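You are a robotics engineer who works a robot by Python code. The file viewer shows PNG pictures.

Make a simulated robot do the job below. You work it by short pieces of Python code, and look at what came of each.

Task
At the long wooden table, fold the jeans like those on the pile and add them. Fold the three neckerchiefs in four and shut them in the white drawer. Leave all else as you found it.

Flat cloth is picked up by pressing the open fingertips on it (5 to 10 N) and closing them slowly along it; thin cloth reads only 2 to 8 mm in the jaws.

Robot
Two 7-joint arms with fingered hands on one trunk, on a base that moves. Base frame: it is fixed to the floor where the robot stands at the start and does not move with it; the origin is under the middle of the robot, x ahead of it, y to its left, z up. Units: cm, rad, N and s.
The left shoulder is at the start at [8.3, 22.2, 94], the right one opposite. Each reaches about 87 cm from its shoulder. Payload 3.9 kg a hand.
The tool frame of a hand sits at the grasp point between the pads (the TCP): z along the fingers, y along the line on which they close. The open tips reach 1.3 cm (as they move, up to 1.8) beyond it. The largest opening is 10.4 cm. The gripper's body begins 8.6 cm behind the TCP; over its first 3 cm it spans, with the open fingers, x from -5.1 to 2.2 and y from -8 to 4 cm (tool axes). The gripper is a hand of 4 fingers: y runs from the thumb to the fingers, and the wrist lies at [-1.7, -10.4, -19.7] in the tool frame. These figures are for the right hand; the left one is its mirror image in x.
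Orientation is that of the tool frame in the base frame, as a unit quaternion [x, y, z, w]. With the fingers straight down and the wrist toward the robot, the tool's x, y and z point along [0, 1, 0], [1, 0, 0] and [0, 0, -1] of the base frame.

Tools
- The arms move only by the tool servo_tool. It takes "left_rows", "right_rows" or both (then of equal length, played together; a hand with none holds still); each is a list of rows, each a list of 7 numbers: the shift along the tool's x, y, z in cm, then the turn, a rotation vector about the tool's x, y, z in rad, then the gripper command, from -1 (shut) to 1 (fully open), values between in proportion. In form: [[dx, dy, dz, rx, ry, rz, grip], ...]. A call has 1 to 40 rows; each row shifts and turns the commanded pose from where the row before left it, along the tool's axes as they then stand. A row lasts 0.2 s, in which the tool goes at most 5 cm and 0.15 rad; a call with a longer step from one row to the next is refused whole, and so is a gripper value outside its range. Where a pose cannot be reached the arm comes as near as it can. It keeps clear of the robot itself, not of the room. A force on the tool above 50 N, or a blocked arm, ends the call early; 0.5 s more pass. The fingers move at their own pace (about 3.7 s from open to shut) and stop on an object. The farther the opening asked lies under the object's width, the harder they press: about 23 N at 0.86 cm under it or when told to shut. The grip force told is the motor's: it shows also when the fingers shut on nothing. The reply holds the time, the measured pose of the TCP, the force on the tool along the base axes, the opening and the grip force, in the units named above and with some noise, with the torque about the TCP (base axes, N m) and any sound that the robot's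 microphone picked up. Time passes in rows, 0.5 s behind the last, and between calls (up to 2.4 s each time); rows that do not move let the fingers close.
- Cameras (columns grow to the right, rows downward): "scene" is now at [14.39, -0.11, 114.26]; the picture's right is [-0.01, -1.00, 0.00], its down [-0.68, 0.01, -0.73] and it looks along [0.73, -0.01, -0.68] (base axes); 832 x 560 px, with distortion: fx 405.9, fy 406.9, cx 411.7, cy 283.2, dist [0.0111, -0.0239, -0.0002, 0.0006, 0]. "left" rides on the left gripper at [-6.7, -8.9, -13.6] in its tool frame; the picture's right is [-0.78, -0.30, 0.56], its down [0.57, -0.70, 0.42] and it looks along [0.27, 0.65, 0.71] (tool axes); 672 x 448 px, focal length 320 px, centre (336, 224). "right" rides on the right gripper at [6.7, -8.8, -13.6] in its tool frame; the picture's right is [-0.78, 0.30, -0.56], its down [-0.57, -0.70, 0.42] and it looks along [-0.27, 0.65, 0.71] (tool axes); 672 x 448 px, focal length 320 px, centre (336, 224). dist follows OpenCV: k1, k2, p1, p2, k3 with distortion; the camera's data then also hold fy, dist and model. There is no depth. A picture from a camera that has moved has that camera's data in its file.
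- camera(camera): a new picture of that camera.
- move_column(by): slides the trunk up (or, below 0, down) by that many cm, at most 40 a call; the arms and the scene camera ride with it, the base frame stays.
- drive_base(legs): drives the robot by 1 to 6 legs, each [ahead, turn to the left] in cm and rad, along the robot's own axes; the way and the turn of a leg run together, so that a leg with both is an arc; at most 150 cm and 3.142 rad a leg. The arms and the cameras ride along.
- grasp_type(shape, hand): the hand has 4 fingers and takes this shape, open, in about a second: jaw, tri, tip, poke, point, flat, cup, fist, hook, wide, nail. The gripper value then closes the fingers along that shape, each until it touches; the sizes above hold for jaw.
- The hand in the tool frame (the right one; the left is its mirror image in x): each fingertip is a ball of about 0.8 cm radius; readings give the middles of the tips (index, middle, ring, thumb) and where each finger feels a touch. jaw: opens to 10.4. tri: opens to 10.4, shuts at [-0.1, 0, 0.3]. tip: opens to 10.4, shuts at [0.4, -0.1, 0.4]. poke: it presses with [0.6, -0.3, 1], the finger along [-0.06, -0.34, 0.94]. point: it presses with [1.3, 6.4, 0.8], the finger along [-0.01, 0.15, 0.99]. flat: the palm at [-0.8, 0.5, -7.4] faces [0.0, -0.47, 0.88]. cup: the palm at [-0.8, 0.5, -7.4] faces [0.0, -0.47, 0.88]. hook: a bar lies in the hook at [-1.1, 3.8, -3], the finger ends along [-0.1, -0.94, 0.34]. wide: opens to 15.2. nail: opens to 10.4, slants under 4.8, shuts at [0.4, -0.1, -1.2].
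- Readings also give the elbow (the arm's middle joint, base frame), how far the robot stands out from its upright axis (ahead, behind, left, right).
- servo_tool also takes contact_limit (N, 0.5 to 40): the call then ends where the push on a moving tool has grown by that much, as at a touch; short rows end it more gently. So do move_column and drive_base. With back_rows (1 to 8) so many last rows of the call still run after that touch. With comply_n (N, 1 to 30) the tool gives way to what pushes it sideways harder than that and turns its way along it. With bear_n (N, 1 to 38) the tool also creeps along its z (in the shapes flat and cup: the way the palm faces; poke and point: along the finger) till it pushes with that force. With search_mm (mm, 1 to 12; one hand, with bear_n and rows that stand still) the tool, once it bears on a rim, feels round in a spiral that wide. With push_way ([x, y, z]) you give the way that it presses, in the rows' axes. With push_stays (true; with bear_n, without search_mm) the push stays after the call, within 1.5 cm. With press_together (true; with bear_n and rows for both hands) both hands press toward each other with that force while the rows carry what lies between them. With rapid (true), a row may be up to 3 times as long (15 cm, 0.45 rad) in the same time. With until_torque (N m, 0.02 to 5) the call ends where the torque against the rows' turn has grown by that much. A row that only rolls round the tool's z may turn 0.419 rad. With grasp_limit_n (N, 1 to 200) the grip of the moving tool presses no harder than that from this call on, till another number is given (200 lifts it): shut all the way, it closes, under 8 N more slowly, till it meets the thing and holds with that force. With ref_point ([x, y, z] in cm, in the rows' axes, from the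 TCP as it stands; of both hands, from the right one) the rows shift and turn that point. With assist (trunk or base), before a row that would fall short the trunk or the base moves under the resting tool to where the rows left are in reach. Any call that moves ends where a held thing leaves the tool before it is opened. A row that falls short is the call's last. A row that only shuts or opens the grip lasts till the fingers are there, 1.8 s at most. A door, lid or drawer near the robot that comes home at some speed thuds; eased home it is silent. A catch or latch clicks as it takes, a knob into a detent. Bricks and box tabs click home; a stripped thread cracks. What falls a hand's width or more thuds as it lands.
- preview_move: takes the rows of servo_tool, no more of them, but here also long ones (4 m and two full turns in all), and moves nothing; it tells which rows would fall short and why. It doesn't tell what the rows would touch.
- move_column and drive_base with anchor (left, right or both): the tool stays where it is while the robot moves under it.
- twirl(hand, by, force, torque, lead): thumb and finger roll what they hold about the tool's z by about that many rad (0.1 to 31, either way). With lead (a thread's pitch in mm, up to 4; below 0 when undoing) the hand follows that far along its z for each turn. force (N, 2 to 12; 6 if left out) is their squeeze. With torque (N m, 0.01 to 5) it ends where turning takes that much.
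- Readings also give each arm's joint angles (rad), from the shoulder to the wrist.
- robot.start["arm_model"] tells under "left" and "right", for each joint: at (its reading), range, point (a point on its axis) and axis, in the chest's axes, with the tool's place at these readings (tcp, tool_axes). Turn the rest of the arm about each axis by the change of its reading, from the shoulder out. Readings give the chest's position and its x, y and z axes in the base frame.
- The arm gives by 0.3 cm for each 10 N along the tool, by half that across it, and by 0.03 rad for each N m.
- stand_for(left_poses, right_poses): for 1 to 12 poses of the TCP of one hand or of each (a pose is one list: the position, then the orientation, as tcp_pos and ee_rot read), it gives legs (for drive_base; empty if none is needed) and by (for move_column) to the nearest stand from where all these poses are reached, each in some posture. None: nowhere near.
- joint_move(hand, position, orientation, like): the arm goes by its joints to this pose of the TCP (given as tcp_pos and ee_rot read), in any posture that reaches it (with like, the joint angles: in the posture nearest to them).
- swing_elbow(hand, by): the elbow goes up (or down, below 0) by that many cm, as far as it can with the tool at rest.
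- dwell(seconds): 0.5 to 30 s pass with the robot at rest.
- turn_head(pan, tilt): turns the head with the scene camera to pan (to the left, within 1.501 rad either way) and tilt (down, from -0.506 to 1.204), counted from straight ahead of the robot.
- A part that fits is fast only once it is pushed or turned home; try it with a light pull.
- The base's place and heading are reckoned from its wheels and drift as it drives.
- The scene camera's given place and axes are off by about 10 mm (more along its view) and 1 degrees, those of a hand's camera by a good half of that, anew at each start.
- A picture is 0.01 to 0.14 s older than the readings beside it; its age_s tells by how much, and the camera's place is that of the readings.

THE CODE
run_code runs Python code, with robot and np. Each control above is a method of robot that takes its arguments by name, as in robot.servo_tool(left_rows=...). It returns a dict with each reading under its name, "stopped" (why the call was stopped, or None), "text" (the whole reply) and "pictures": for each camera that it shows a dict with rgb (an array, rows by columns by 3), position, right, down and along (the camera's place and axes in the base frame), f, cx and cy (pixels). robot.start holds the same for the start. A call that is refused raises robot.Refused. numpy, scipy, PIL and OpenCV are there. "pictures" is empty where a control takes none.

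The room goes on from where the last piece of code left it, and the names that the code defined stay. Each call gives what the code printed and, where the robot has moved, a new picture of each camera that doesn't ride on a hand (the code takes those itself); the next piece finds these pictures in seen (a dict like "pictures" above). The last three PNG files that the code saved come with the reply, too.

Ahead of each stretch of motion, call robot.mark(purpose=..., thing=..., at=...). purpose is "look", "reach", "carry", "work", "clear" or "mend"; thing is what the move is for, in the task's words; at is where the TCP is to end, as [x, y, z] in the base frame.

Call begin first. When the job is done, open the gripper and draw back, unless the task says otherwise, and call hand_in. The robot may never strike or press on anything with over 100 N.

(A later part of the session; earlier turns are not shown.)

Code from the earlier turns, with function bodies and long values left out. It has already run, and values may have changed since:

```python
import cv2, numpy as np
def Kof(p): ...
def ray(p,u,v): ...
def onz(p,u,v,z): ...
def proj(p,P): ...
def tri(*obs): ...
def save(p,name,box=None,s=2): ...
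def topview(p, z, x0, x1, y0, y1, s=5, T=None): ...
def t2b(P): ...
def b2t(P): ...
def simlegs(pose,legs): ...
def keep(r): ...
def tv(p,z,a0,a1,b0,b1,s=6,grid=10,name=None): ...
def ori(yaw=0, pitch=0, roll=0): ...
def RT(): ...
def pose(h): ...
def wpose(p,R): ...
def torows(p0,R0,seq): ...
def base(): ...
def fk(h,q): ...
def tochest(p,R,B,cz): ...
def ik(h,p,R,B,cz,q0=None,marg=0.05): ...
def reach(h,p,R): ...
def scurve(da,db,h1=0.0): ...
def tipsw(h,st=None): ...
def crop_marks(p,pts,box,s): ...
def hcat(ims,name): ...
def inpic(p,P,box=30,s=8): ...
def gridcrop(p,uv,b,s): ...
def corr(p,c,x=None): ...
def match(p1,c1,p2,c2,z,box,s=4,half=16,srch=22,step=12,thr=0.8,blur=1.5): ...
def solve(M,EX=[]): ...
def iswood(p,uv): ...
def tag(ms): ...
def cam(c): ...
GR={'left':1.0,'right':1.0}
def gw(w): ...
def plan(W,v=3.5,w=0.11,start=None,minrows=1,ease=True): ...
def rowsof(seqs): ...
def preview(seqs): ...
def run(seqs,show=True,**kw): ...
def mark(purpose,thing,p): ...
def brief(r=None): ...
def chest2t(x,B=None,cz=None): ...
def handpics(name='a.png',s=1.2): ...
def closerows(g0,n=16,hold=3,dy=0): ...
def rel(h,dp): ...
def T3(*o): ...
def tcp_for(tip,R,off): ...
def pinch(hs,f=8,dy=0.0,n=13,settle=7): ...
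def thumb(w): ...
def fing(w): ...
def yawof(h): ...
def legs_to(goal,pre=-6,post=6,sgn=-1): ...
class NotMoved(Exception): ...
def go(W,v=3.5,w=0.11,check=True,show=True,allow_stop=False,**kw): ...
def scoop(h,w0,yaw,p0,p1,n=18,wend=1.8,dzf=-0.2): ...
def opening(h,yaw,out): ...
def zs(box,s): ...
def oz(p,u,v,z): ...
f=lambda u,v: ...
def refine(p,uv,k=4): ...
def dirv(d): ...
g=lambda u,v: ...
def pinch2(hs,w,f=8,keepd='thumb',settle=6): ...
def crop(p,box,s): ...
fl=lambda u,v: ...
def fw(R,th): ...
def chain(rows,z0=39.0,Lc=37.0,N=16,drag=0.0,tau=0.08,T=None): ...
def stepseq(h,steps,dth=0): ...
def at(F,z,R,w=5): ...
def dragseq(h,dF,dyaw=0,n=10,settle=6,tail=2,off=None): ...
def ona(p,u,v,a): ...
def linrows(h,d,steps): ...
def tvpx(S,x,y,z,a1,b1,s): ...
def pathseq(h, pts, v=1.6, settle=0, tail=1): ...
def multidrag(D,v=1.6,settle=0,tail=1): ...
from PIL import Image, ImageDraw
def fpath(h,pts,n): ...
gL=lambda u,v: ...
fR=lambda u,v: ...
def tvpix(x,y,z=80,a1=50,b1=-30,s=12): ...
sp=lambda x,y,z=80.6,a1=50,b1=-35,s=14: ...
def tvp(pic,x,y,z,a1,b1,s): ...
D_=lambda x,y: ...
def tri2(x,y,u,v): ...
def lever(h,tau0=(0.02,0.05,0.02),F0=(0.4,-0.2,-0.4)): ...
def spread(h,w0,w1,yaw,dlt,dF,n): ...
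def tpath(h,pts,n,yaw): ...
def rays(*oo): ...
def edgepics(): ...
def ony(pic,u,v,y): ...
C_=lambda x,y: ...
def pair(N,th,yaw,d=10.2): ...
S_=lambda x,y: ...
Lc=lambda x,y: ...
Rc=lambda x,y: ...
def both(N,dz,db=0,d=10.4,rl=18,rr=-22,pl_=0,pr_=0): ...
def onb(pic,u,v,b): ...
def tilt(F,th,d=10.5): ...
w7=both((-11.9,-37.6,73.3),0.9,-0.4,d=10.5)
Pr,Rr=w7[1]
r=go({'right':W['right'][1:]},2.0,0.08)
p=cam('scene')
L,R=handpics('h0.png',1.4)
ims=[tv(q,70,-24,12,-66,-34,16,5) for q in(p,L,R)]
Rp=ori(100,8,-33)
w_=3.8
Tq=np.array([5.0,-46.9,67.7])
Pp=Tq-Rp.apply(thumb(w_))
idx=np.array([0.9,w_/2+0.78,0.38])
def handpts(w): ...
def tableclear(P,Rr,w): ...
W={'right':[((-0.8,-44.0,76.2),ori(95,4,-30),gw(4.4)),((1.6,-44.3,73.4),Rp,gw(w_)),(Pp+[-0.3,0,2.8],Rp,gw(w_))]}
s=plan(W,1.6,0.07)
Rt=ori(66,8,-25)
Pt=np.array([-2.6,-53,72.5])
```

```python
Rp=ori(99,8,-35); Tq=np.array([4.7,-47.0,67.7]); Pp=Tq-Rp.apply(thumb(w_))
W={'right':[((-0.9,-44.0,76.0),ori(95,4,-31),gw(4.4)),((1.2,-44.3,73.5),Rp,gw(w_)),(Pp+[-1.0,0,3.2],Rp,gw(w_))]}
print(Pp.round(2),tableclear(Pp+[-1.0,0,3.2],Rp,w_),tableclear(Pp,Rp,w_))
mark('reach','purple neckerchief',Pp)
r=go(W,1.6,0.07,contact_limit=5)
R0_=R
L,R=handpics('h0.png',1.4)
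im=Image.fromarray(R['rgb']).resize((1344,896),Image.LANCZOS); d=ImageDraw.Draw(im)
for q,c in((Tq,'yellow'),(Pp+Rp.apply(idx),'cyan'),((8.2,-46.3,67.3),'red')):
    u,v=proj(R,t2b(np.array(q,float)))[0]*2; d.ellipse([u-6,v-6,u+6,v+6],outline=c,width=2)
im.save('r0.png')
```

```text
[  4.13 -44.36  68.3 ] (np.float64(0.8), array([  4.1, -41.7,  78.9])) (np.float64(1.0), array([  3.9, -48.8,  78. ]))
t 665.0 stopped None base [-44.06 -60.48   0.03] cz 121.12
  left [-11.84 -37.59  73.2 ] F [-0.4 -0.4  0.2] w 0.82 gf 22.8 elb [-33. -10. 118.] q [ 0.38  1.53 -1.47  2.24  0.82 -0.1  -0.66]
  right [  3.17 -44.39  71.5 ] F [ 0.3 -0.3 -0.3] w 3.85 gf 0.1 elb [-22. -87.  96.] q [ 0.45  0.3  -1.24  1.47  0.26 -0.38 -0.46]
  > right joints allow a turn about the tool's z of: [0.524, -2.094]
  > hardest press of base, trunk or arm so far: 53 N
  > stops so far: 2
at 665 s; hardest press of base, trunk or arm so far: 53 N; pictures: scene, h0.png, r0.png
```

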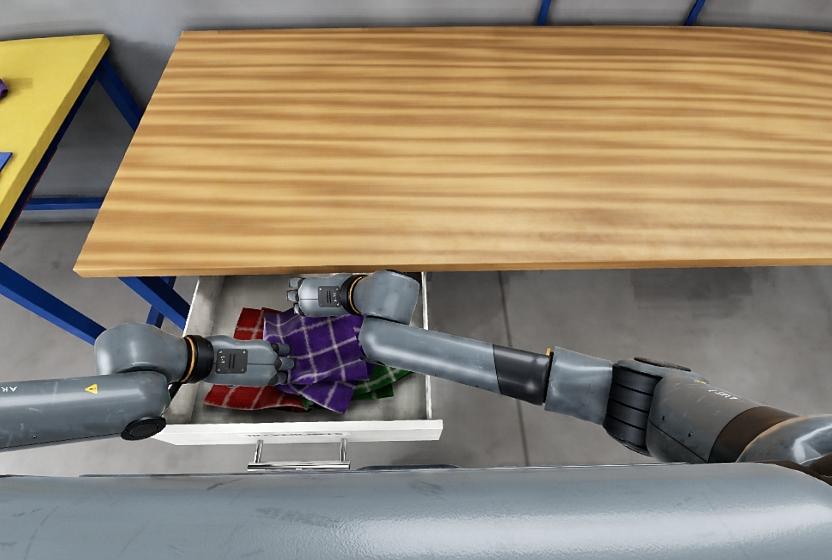

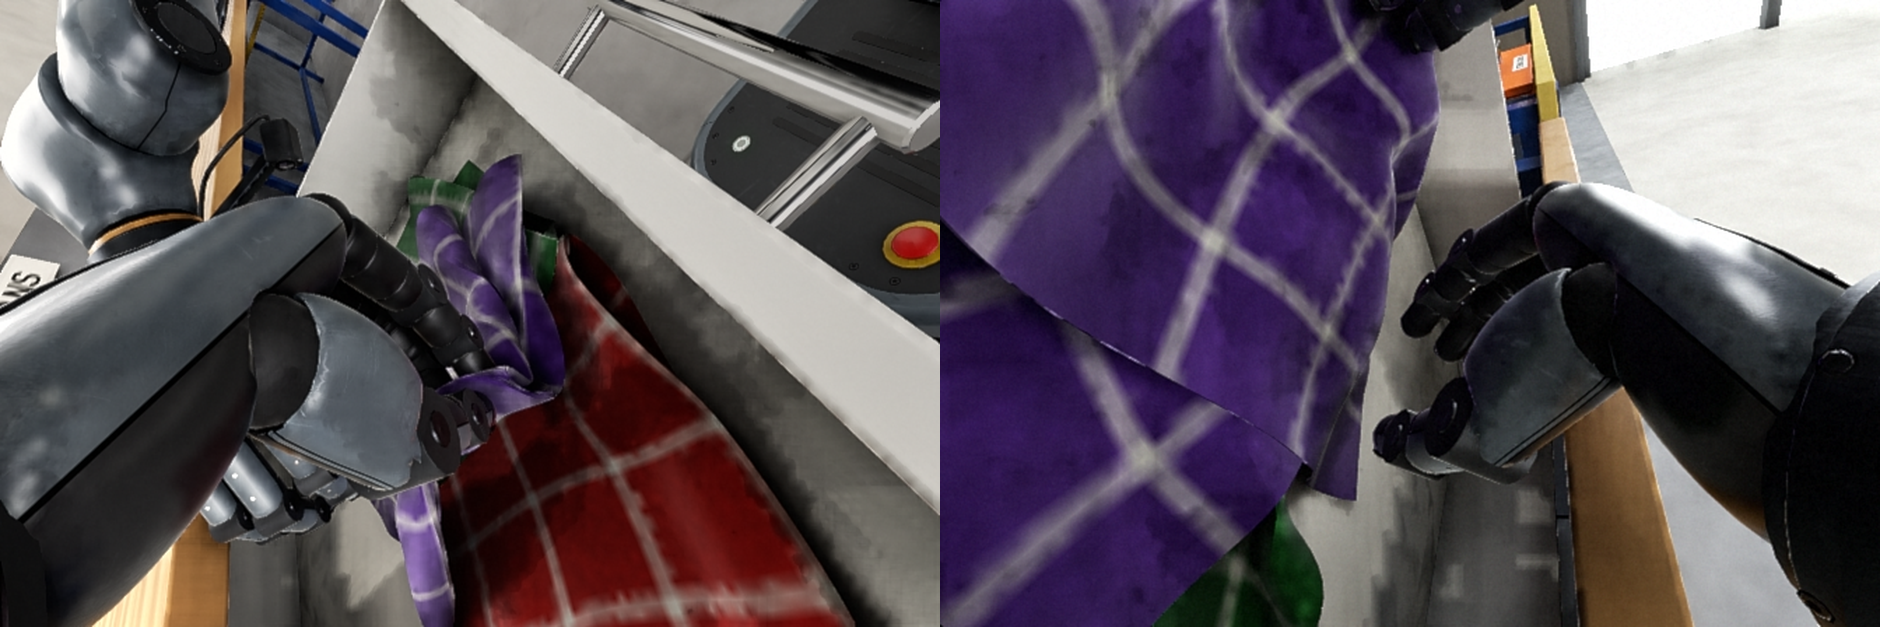

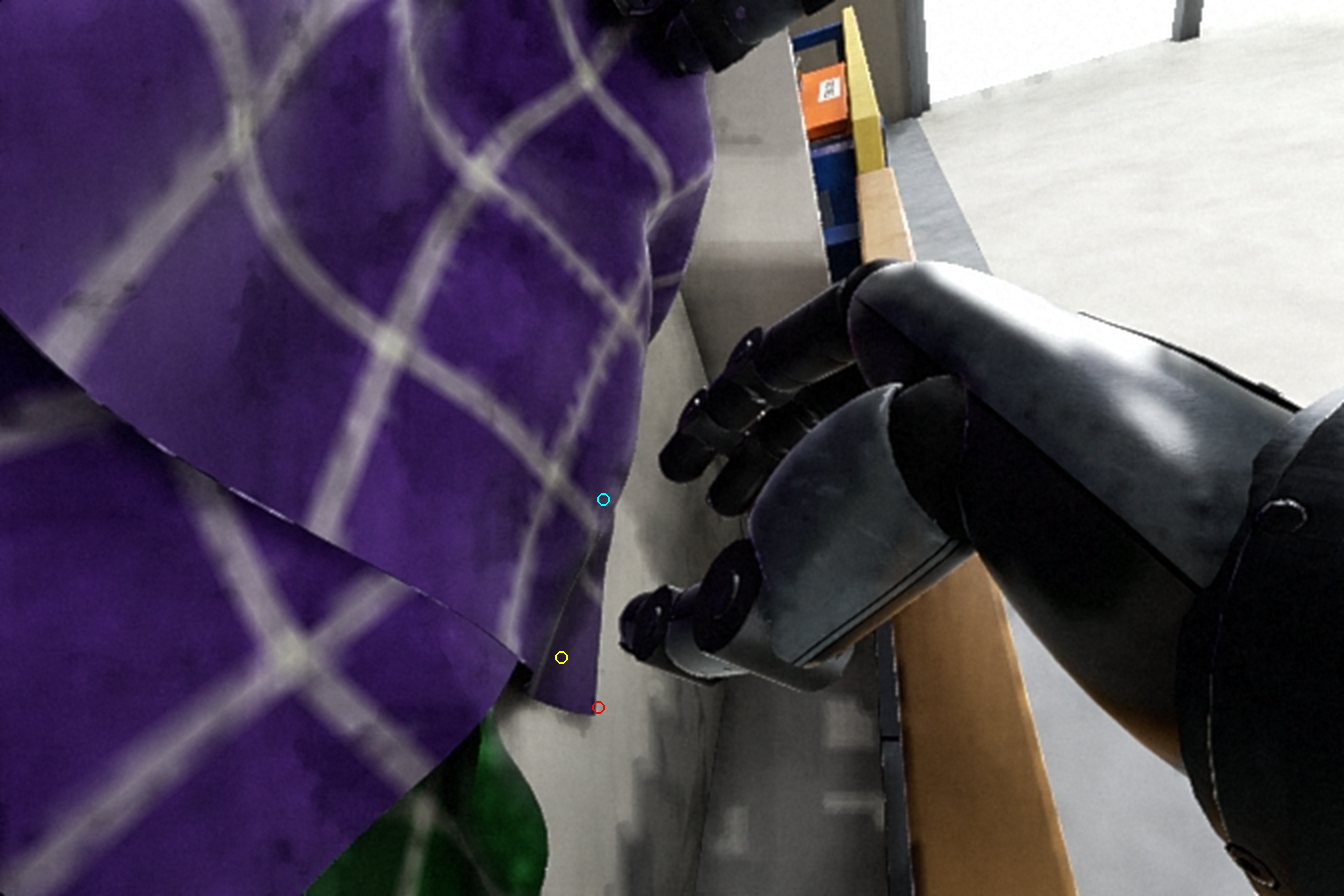

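```python
A_=lambda u,v:(R0_,u/4,130+v/4); B_=lambda u,v:(R,u/2,v/2)
for n,a_,b_ in[('corner',(1093,1020),(596,715)),('l4 end',(955,1030),(532,694)),('l3 end',(828,1035),(511,648)),('l2 end',(520,993),(323,535)),('x33',(878,790),(553,477)),('x23',(585,713),(390,345)),('x13',(283,660),(240,130)),('x22',(680,428),(480,175)),('low x',(520,1120),(295,658)),('far edge c3',(1103,838),(601,603))]:
    X,e=T3(A_(*a_),B_(*b_)); print(n,X.round(1),e)
save(R,'r0.png',(200,230,380,400),7)
```

```text
corner [  8.7 -46.2  66.9] [0.08, 0.08]
l4 end [  5.2 -47.8  66.8] [0.04, 0.04]
l3 end [  1.2 -49.4  68.9] [0.07, 0.07]
l2 end [ -3.6 -50.8  68.1] [0.04, 0.04]
x33 [ -0.8 -45.7  69.3] [0.01, 0.01]
x23 [ -5.5 -47.1  68.1] [0.06, 0.06]
x13 [ -9.6 -48.9  69.4] [0.05, 0.05]
x22 [ -7.6 -42.8  69.1] [0.06, 0.06]
low x [ -2.1 -52.2  67.4] [0.08, 0.08]
far edge c3 [  7.2 -42.5  66.4] [0.12, 0.12]
at 665 s; hardest press of base, trunk or arm so far: 53 N; pictures: r0.png
```

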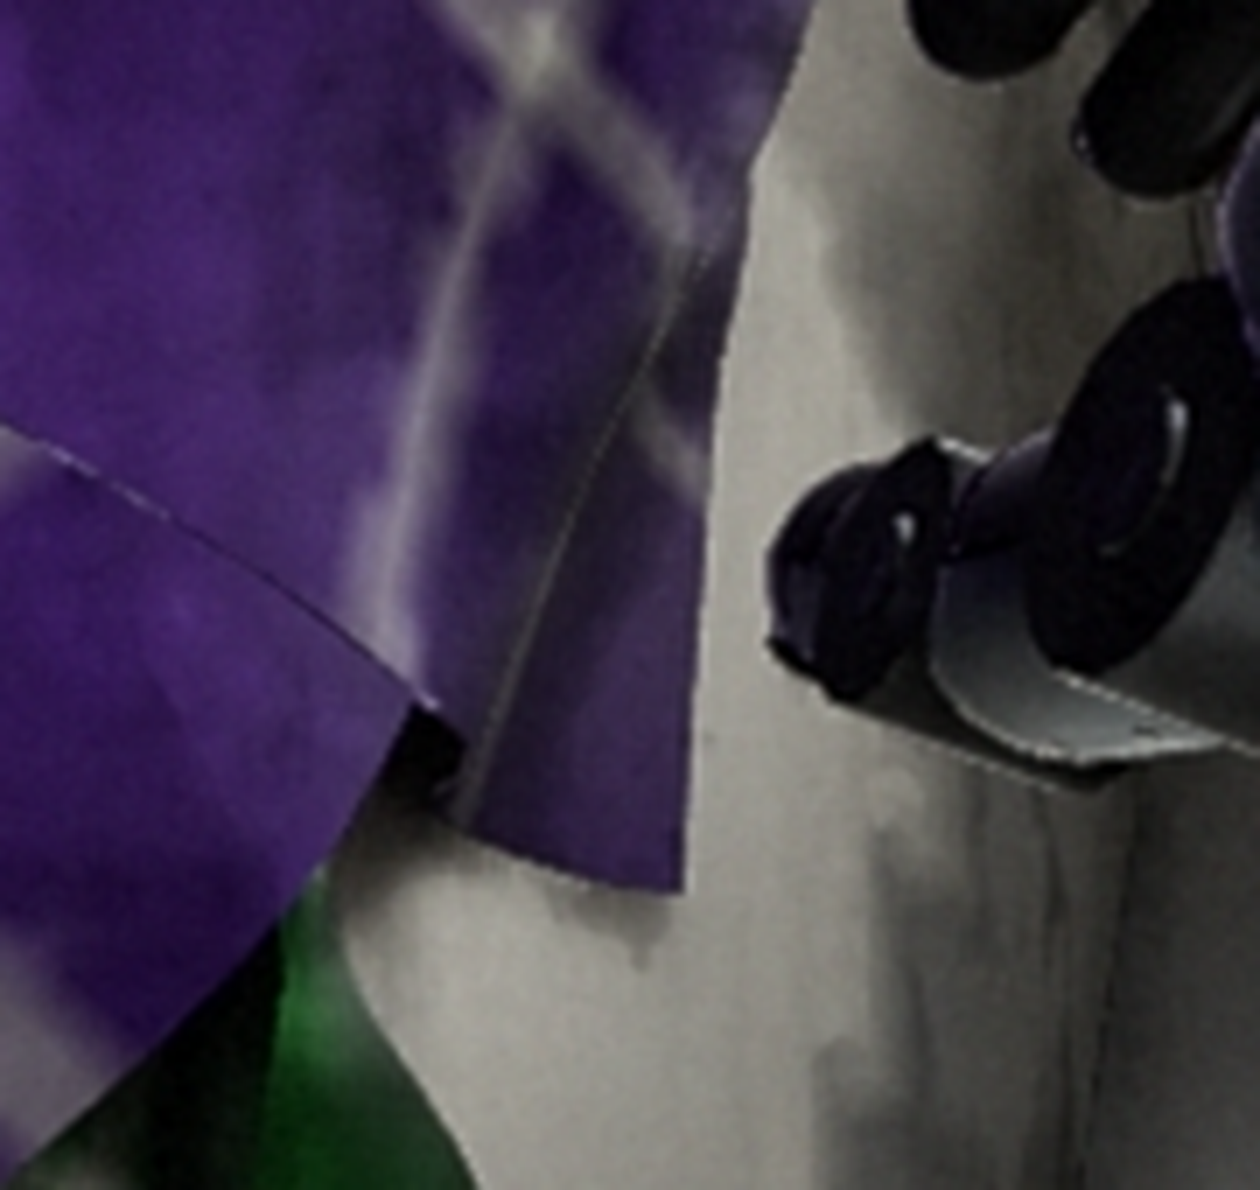

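```python
Tq=np.array([5.0,-46.9,67.7]); Pp=Tq-Rp.apply(thumb(w_))
mark('reach','purple neckerchief',Pp)
r=go({'right':[(Pp+[-0.3,0,1.2],Rp,None),(Pp+[0,0,-0.5],Rp,None)]},0.5,0.05,contact_limit=3)
print(lever('right')); print(b2t(np.array(tipsw('right'))) if False else [b2t(t).round(2) for t in tipsw('right')])
```

```text
t 667.4 stopped stopped in row 9 (right hand): the force on the tool changed by as much as was asked; the commanded pose now lies on the row's line, as far along as the tool got base [-44.06 -60.48   0.03] cz 121.11
  left [-11.87 -37.59  73.2 ] F [-0.5 -0.4  0.2] w 0.82 gf 23.1 elb [-33. -10. 118.] q [ 0.38  1.53 -1.47  2.24  0.82 -0.1  -0.66]
  right [  4.43 -44.19  68.26] F [ 0.3 -0.   0.2] w 3.85 gf 0.1 elb [-21. -85.  96.] q [ 0.48  0.24 -1.27  1.3   0.31 -0.27 -0.48]
  > right_touch: [-, -, -, [0.34, -3.14, 1.34]]
  > right joints allow a turn about the tool's z of: [0.524, -0.698]
  > hardest press of base, trunk or arm so far: 53 N
  > stops so far: 2
  > stopped in row 9 (right hand): the force on the tool changed by as much as was asked; the commanded pose now lies on the row's line, as far along as the tool got
{'F': array([-0.1,  0.2,  0.6]), 'tau': array([-0.01, -0.03, -0.  ]), 'da': 5.3, 'db': -2.0}
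[array([  3.41, -41.6 ,  67.75]), array([  5.12, -41.34,  68.9 ]), array([  6.63, -41.41,  70.46]), array([  5.01, -46.78,  67.58])]
at 667 s; hardest press of base, trunk or arm so far: 53 N; pictures: scene
```

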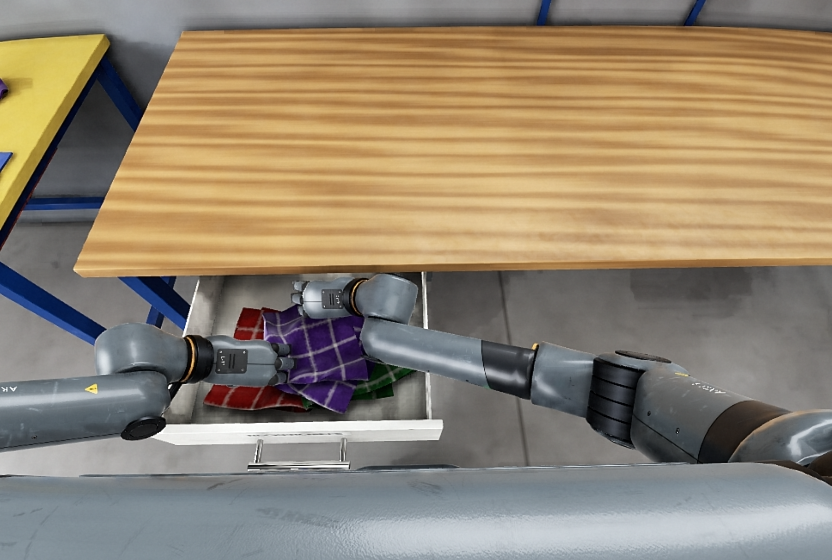

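```python
Rb=cam('right'); save(Rb,'r1.png',(150,130,480,420),3)
mark('work','purple neckerchief',Pp)
g=GR['right']; n=10; pw=[float(x) for x in pose('right')[1].inv().apply([0,0,-1])]
rows=[[0,0,0,0,0,0,g]]*5+[[0,0.005,0,0,0,0,float(g+(-1-g)*(i+1)/n)] for i in range(n)]+[[0,0,0,0,0,0,-1]]*3
r=keep(robot.servo_tool(right_rows=rows,bear_n=8,push_way=pw)); GR['right']=-1; brief()
R=cam('right'); save(R,'r0.png',(150,130,480,420),3)
```

```text
t 671.8 stopped stopped in row 14 (right hand): the held thing left the tool; the commanded pose is now the measured one base [-44.05 -60.48   0.03] cz 121.11
  left [-11.86 -37.63  73.22] F [-0.4 -0.4  0.1] w 0.82 gf 23.1 elb [-33. -10. 118.] q [ 0.39  1.53 -1.47  2.24  0.82 -0.1  -0.66]
  right [  4.41 -43.91  68.06] F [0.5 0.3 1.2] w 0.78 gf 21.8 elb [-21. -85.  96.] q [ 0.48  0.23 -1.28  1.28  0.32 -0.25 -0.49]
  > right joints allow a turn about the tool's z of: [0.524, -0.698]
  > hardest press of base, trunk or arm so far: 53 N
  > stops so far: 2
  > stopped in row 14 (right hand): the held thing left the tool; the commanded pose is now the measured one
at 672 s; hardest press of base, trunk or arm so far: 53 N; pictures: scene, r1.png, r0.png
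```

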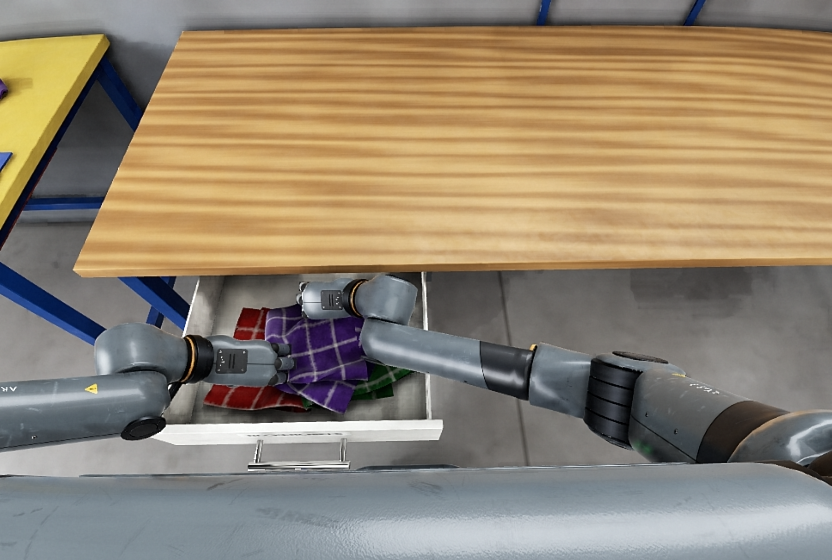

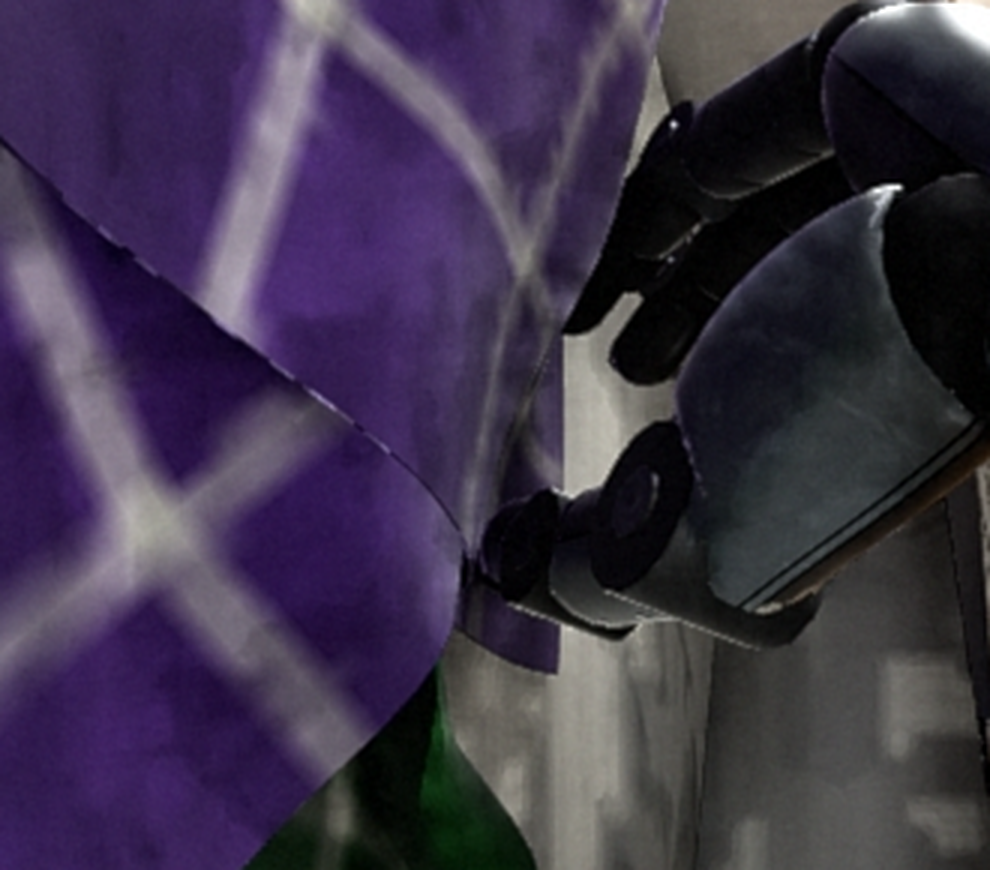

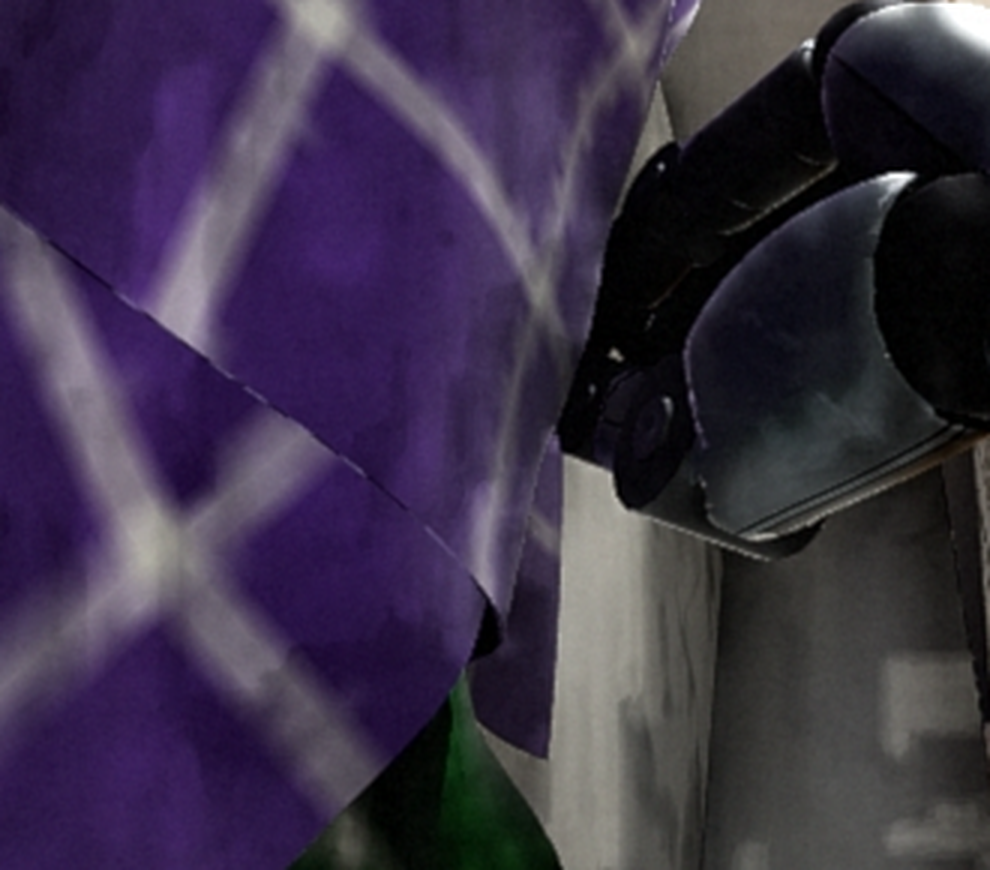

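```python
r=keep(robot.servo_tool(right_rows=[[0,0,0,0,0,0,-1]]*3)); print(r['stopped'],r['right_gripper_width'])
P0,R0=pose('right')
mark('work','purple neckerchief',P0+[-1.0,-0.8,2.6])
r=go({'right':[(P0+[-1.0,-0.8,2.6],R0,None)]},0.8,0.05,allow_stop=True)
R=cam('right'); save(R,'r0.png',(100,80,480,448),3)
p=cam('scene'); save(p,'s0.png',(230,250,450,430),5)
```

```text
None 0.0
t 674.7 stopped None base [-44.06 -60.48   0.03] cz 121.12
  left [-11.85 -37.59  73.22] F [-0.5 -0.3  0.1] w 0.82 gf 22.8 elb [-33. -10. 118.] q [ 0.39  1.53 -1.47  2.24  0.82 -0.1  -0.66]
  right [  3.36 -44.66  70.54] F [ 0.3 -0.  -0.4] w 0.0 gf 2.9 elb [-22. -87.  96.] q [ 0.46  0.3  -1.26  1.43  0.28 -0.33 -0.46]
  > right joints allow a turn about the tool's z of: [0.524, -2.094]
  > hardest press of base, trunk or arm so far: 53 N
  > stops so far: 2
at 675 s; hardest press of base, trunk or arm so far: 53 N; pictures: scene, r0.png, s0.png
```

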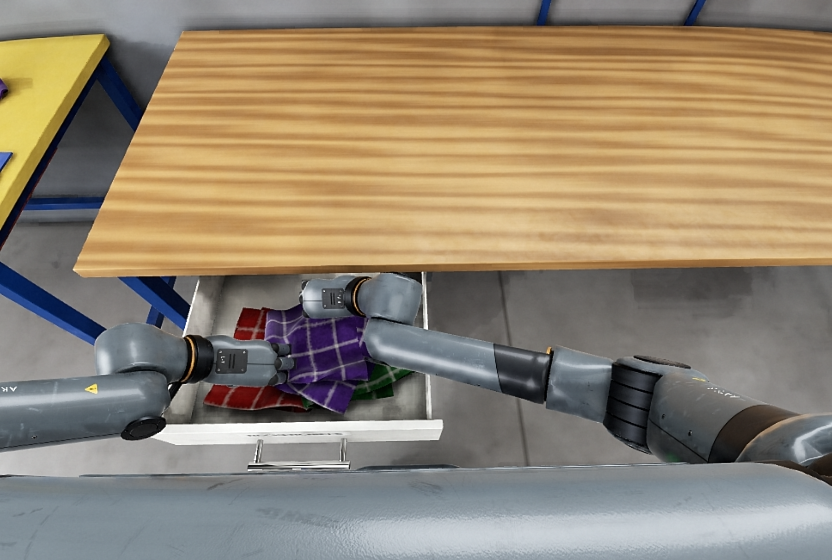

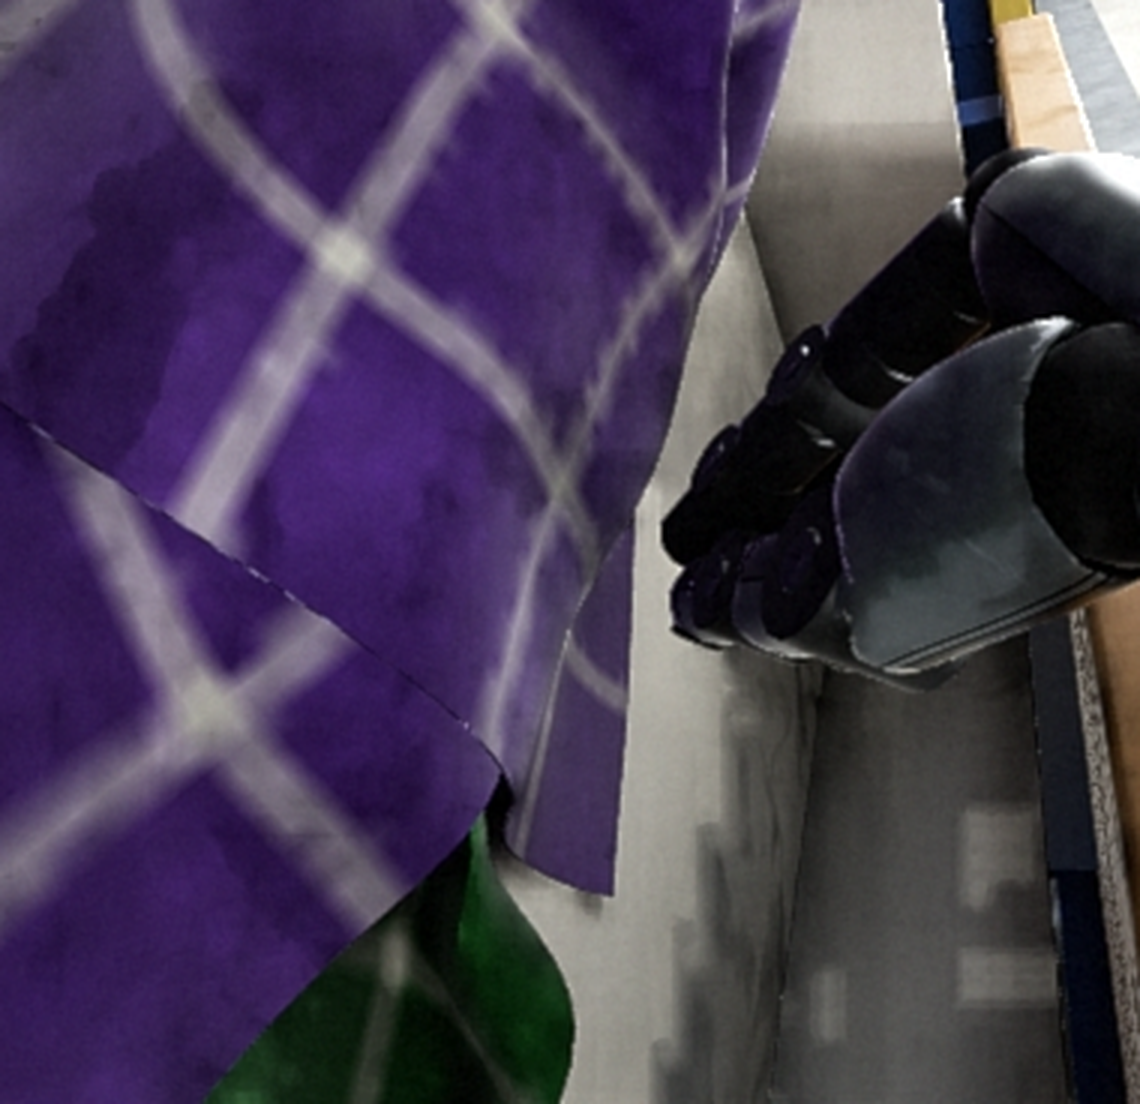

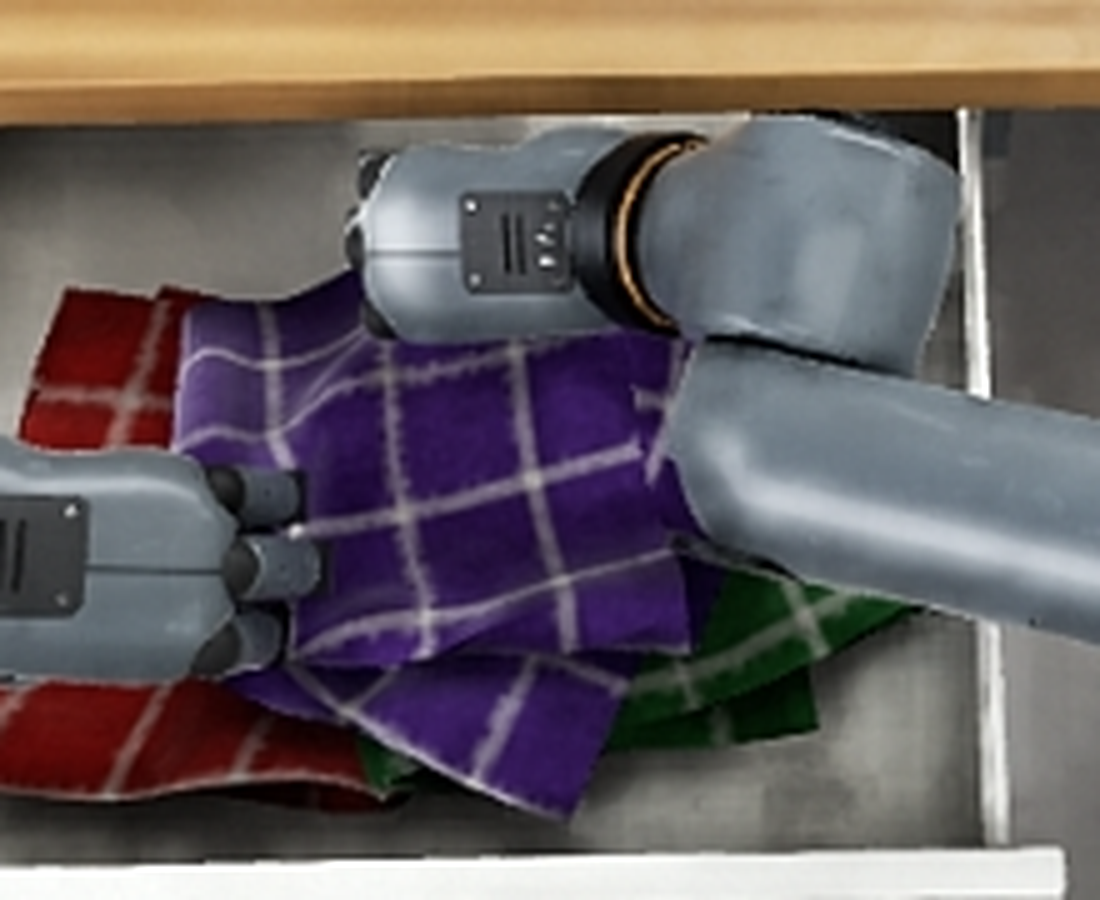

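```python
L=cam('left'); save(L,'l0.png',(260,90,440,320),5)
save(p,'s0.png',(270,330,410,430),8)
tv(p,69.5,-24,8,-64,-32,24,2,'t0.png')
```

```text
at 675 s; hardest press of base, trunk or arm so far: 53 N; pictures: l0.png, s0.png, t0.png
```

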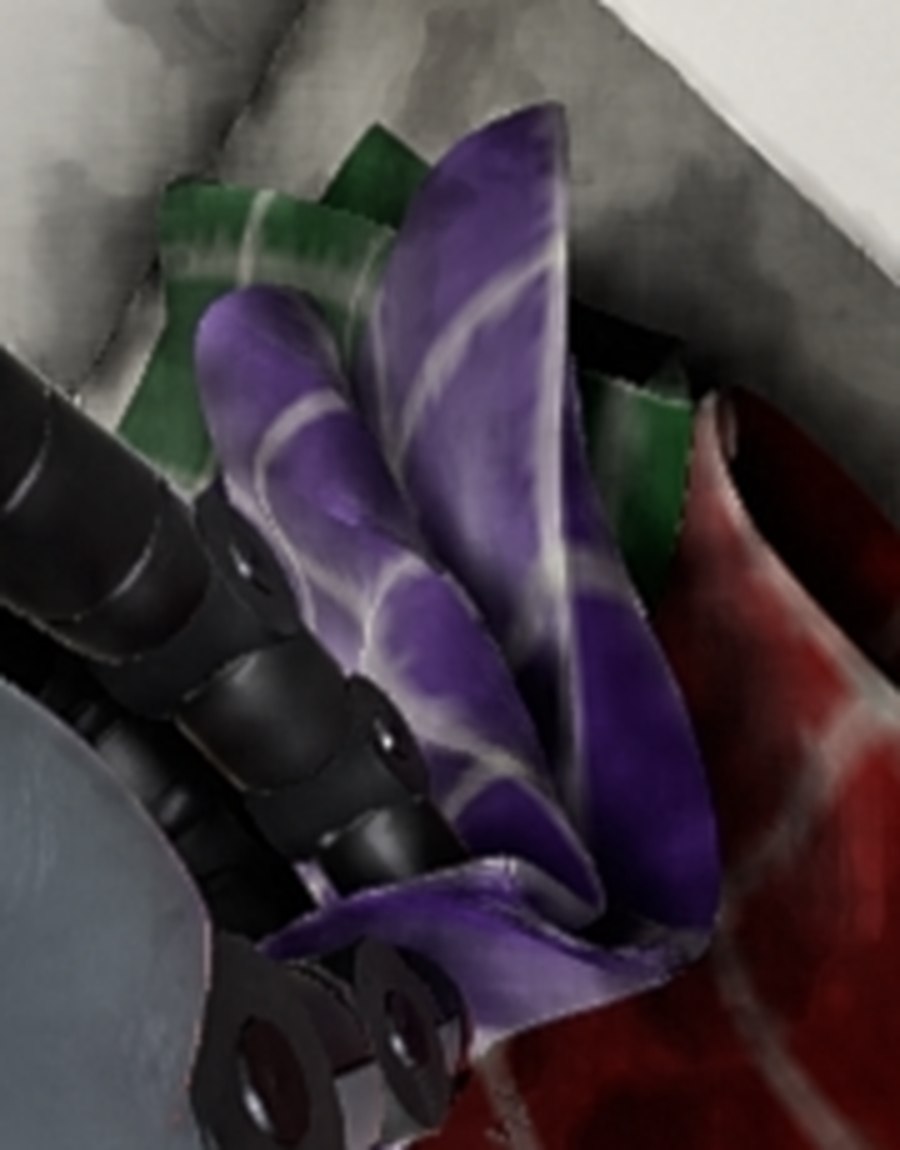

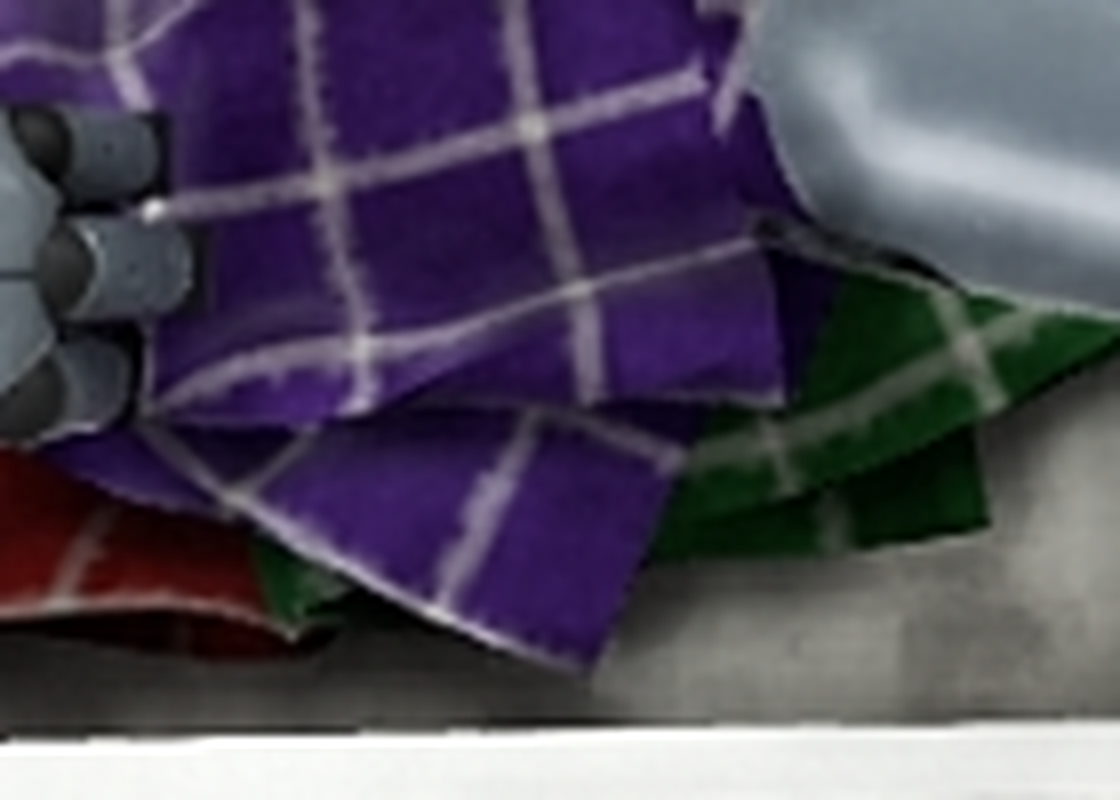

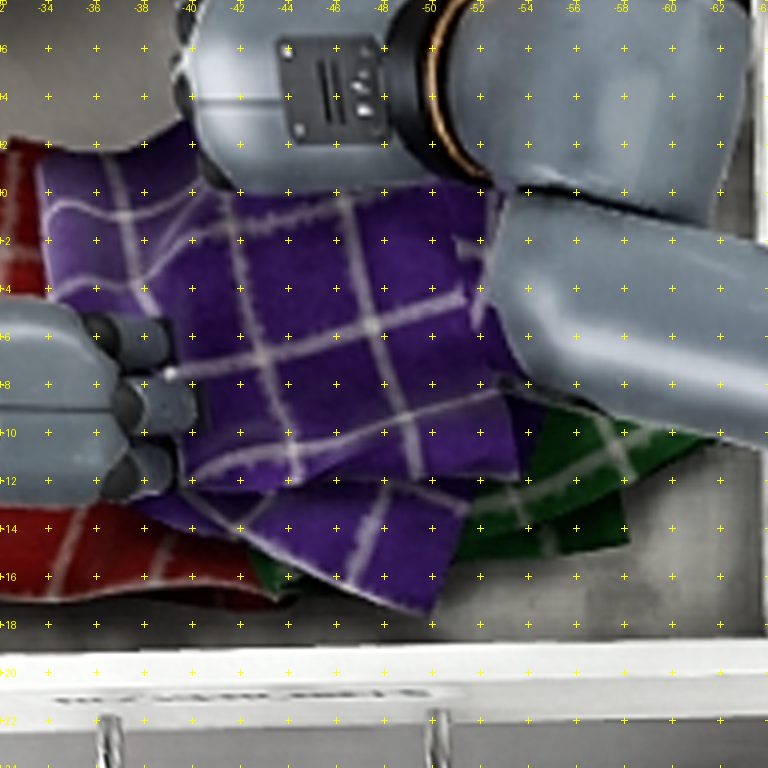

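```python
S_=lambda u,v:(p,270+u/8,330+v/8); L_=lambda u,v:(L,260+u/5,90+v/5)
for n,a_,b_ in[('top c3 edge',(596,400),(340,402)),('top end',(783,403),(290,290)),('top x12',(360,350),(367,625)),('low end',(590,675),(555,103)),('low c3 crest',(438,610),(555,250)),('low x',(235,497),(555,570)),('low l2 end',(680,462),(378,290))]:
    X,e=T3(S_(*a_),L_(*b_)); print(n,X.round(1),e)
print('x13 scene',oz(*S_(582,288),69.6).round(1),'x23',oz(*S_(533,130),68.4).round(1))
Rq=ori(8,0,0); Pq=np.array([-11.3,-51.0,69.0])
W={'right':[((0.8,-45.5,74.5),ori(90,5,-28),gw(2)),((-3,-50,79),ori(60,0,-12),gw(4)),((-10,-52,78),ori(20,0,0),gw(5)),(Pq+[0,0,4.5],Rq,gw(5)),(Pq,Rq,gw(5)),(Pq+[-2,0.5,2.5],ori(4,-10,0),gw(0)),(Pq+[-5,2.8,2.2],ori(-5,-20,0),gw(0))]}
s=plan(W,2.5,0.1); print(len(s['right'])); print(preview(s))
```

```text
top c3 edge [-12.3 -49.7  69.9] [0.17, 0.17]
top end [-12.1 -53.7  69.5] [0.11, 0.11]
top x12 [-11.5 -44.6  70.8] [0.22, 0.22]
low end [-18.  -50.   69.7] [0.17, 0.17]
low c3 crest [-16.9 -46.8  70.5] [0.21, 0.21]
low x [-14.6 -42.4  70.8] [0.19, 0.19]
low l2 end [-13.5 -51.6  69.4] [0.24, 0.24]
x13 scene [ -9.5 -49.1  69.6] x23 [ -5.3 -47.4  68.4]
33
every row is in reach
at 675 s; hardest press of base, trunk or arm so far: 53 N; pictures: scene
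```

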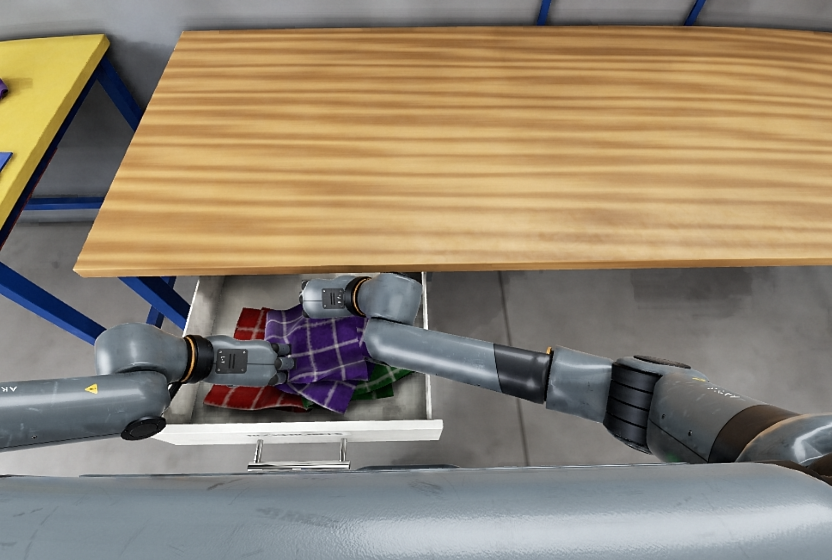

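```python
Rq=ori(6,-2,0); w_=4.4
Tq=np.array([-13.6,-50.8,69.3]); Pq=Tq-Rq.apply(thumb(w_)); print(Pq.round(2),(Pq+Rq.apply(fing(w_))).round(2))
W={'right':[((0.8,-45.5,74.2),ori(92,5,-29),gw(1.5)),((-3.5,-49.5,77),ori(60,0,-14),gw(3)),((-9,-51,76),ori(22,-1,-2),gw(w_)),(Pq+[0,0,4.0],Rq,gw(w_))]}
s=plan(W,2.5,0.11); print(min(tableclear(a_,b_,3)[0] for a_,b_,_ in s['right']))
mark('reach','purple neckerchief',Pq)
r=go(W,2.5,0.11)
p=cam('scene'); save(p,'s0.png',(230,250,450,430),5)
L,R=handpics('h0.png',1.4)
```

```text
[-10.56 -50.48  69.46] [ -7.61 -50.17  68.98]
0.8
t 679.6 stopped None base [-44.06 -60.48   0.03] cz 121.11
  left [-11.86 -37.59  73.21] F [-0.3 -0.2  0. ] w 0.82 gf 23.1 elb [-33. -10. 118.] q [ 0.39  1.53 -1.47  2.24  0.82 -0.1  -0.66]
  right [-10.57 -50.52  73.5 ] F [ 0.4 -0.4 -0.3] w 4.25 gf 0.0 elb [-37. -83.  92.] q [-0.06  0.1  -1.19  1.72 -0.56 -1.34  1.15]
  > right joints allow a turn about the tool's z of: [0.349, -4.887]
  > hardest press of base, trunk or arm so far: 53 N
  > stops so far: 2
at 680 s; hardest press of base, trunk or arm so far: 53 N; pictures: scene, s0.png, h0.png
```

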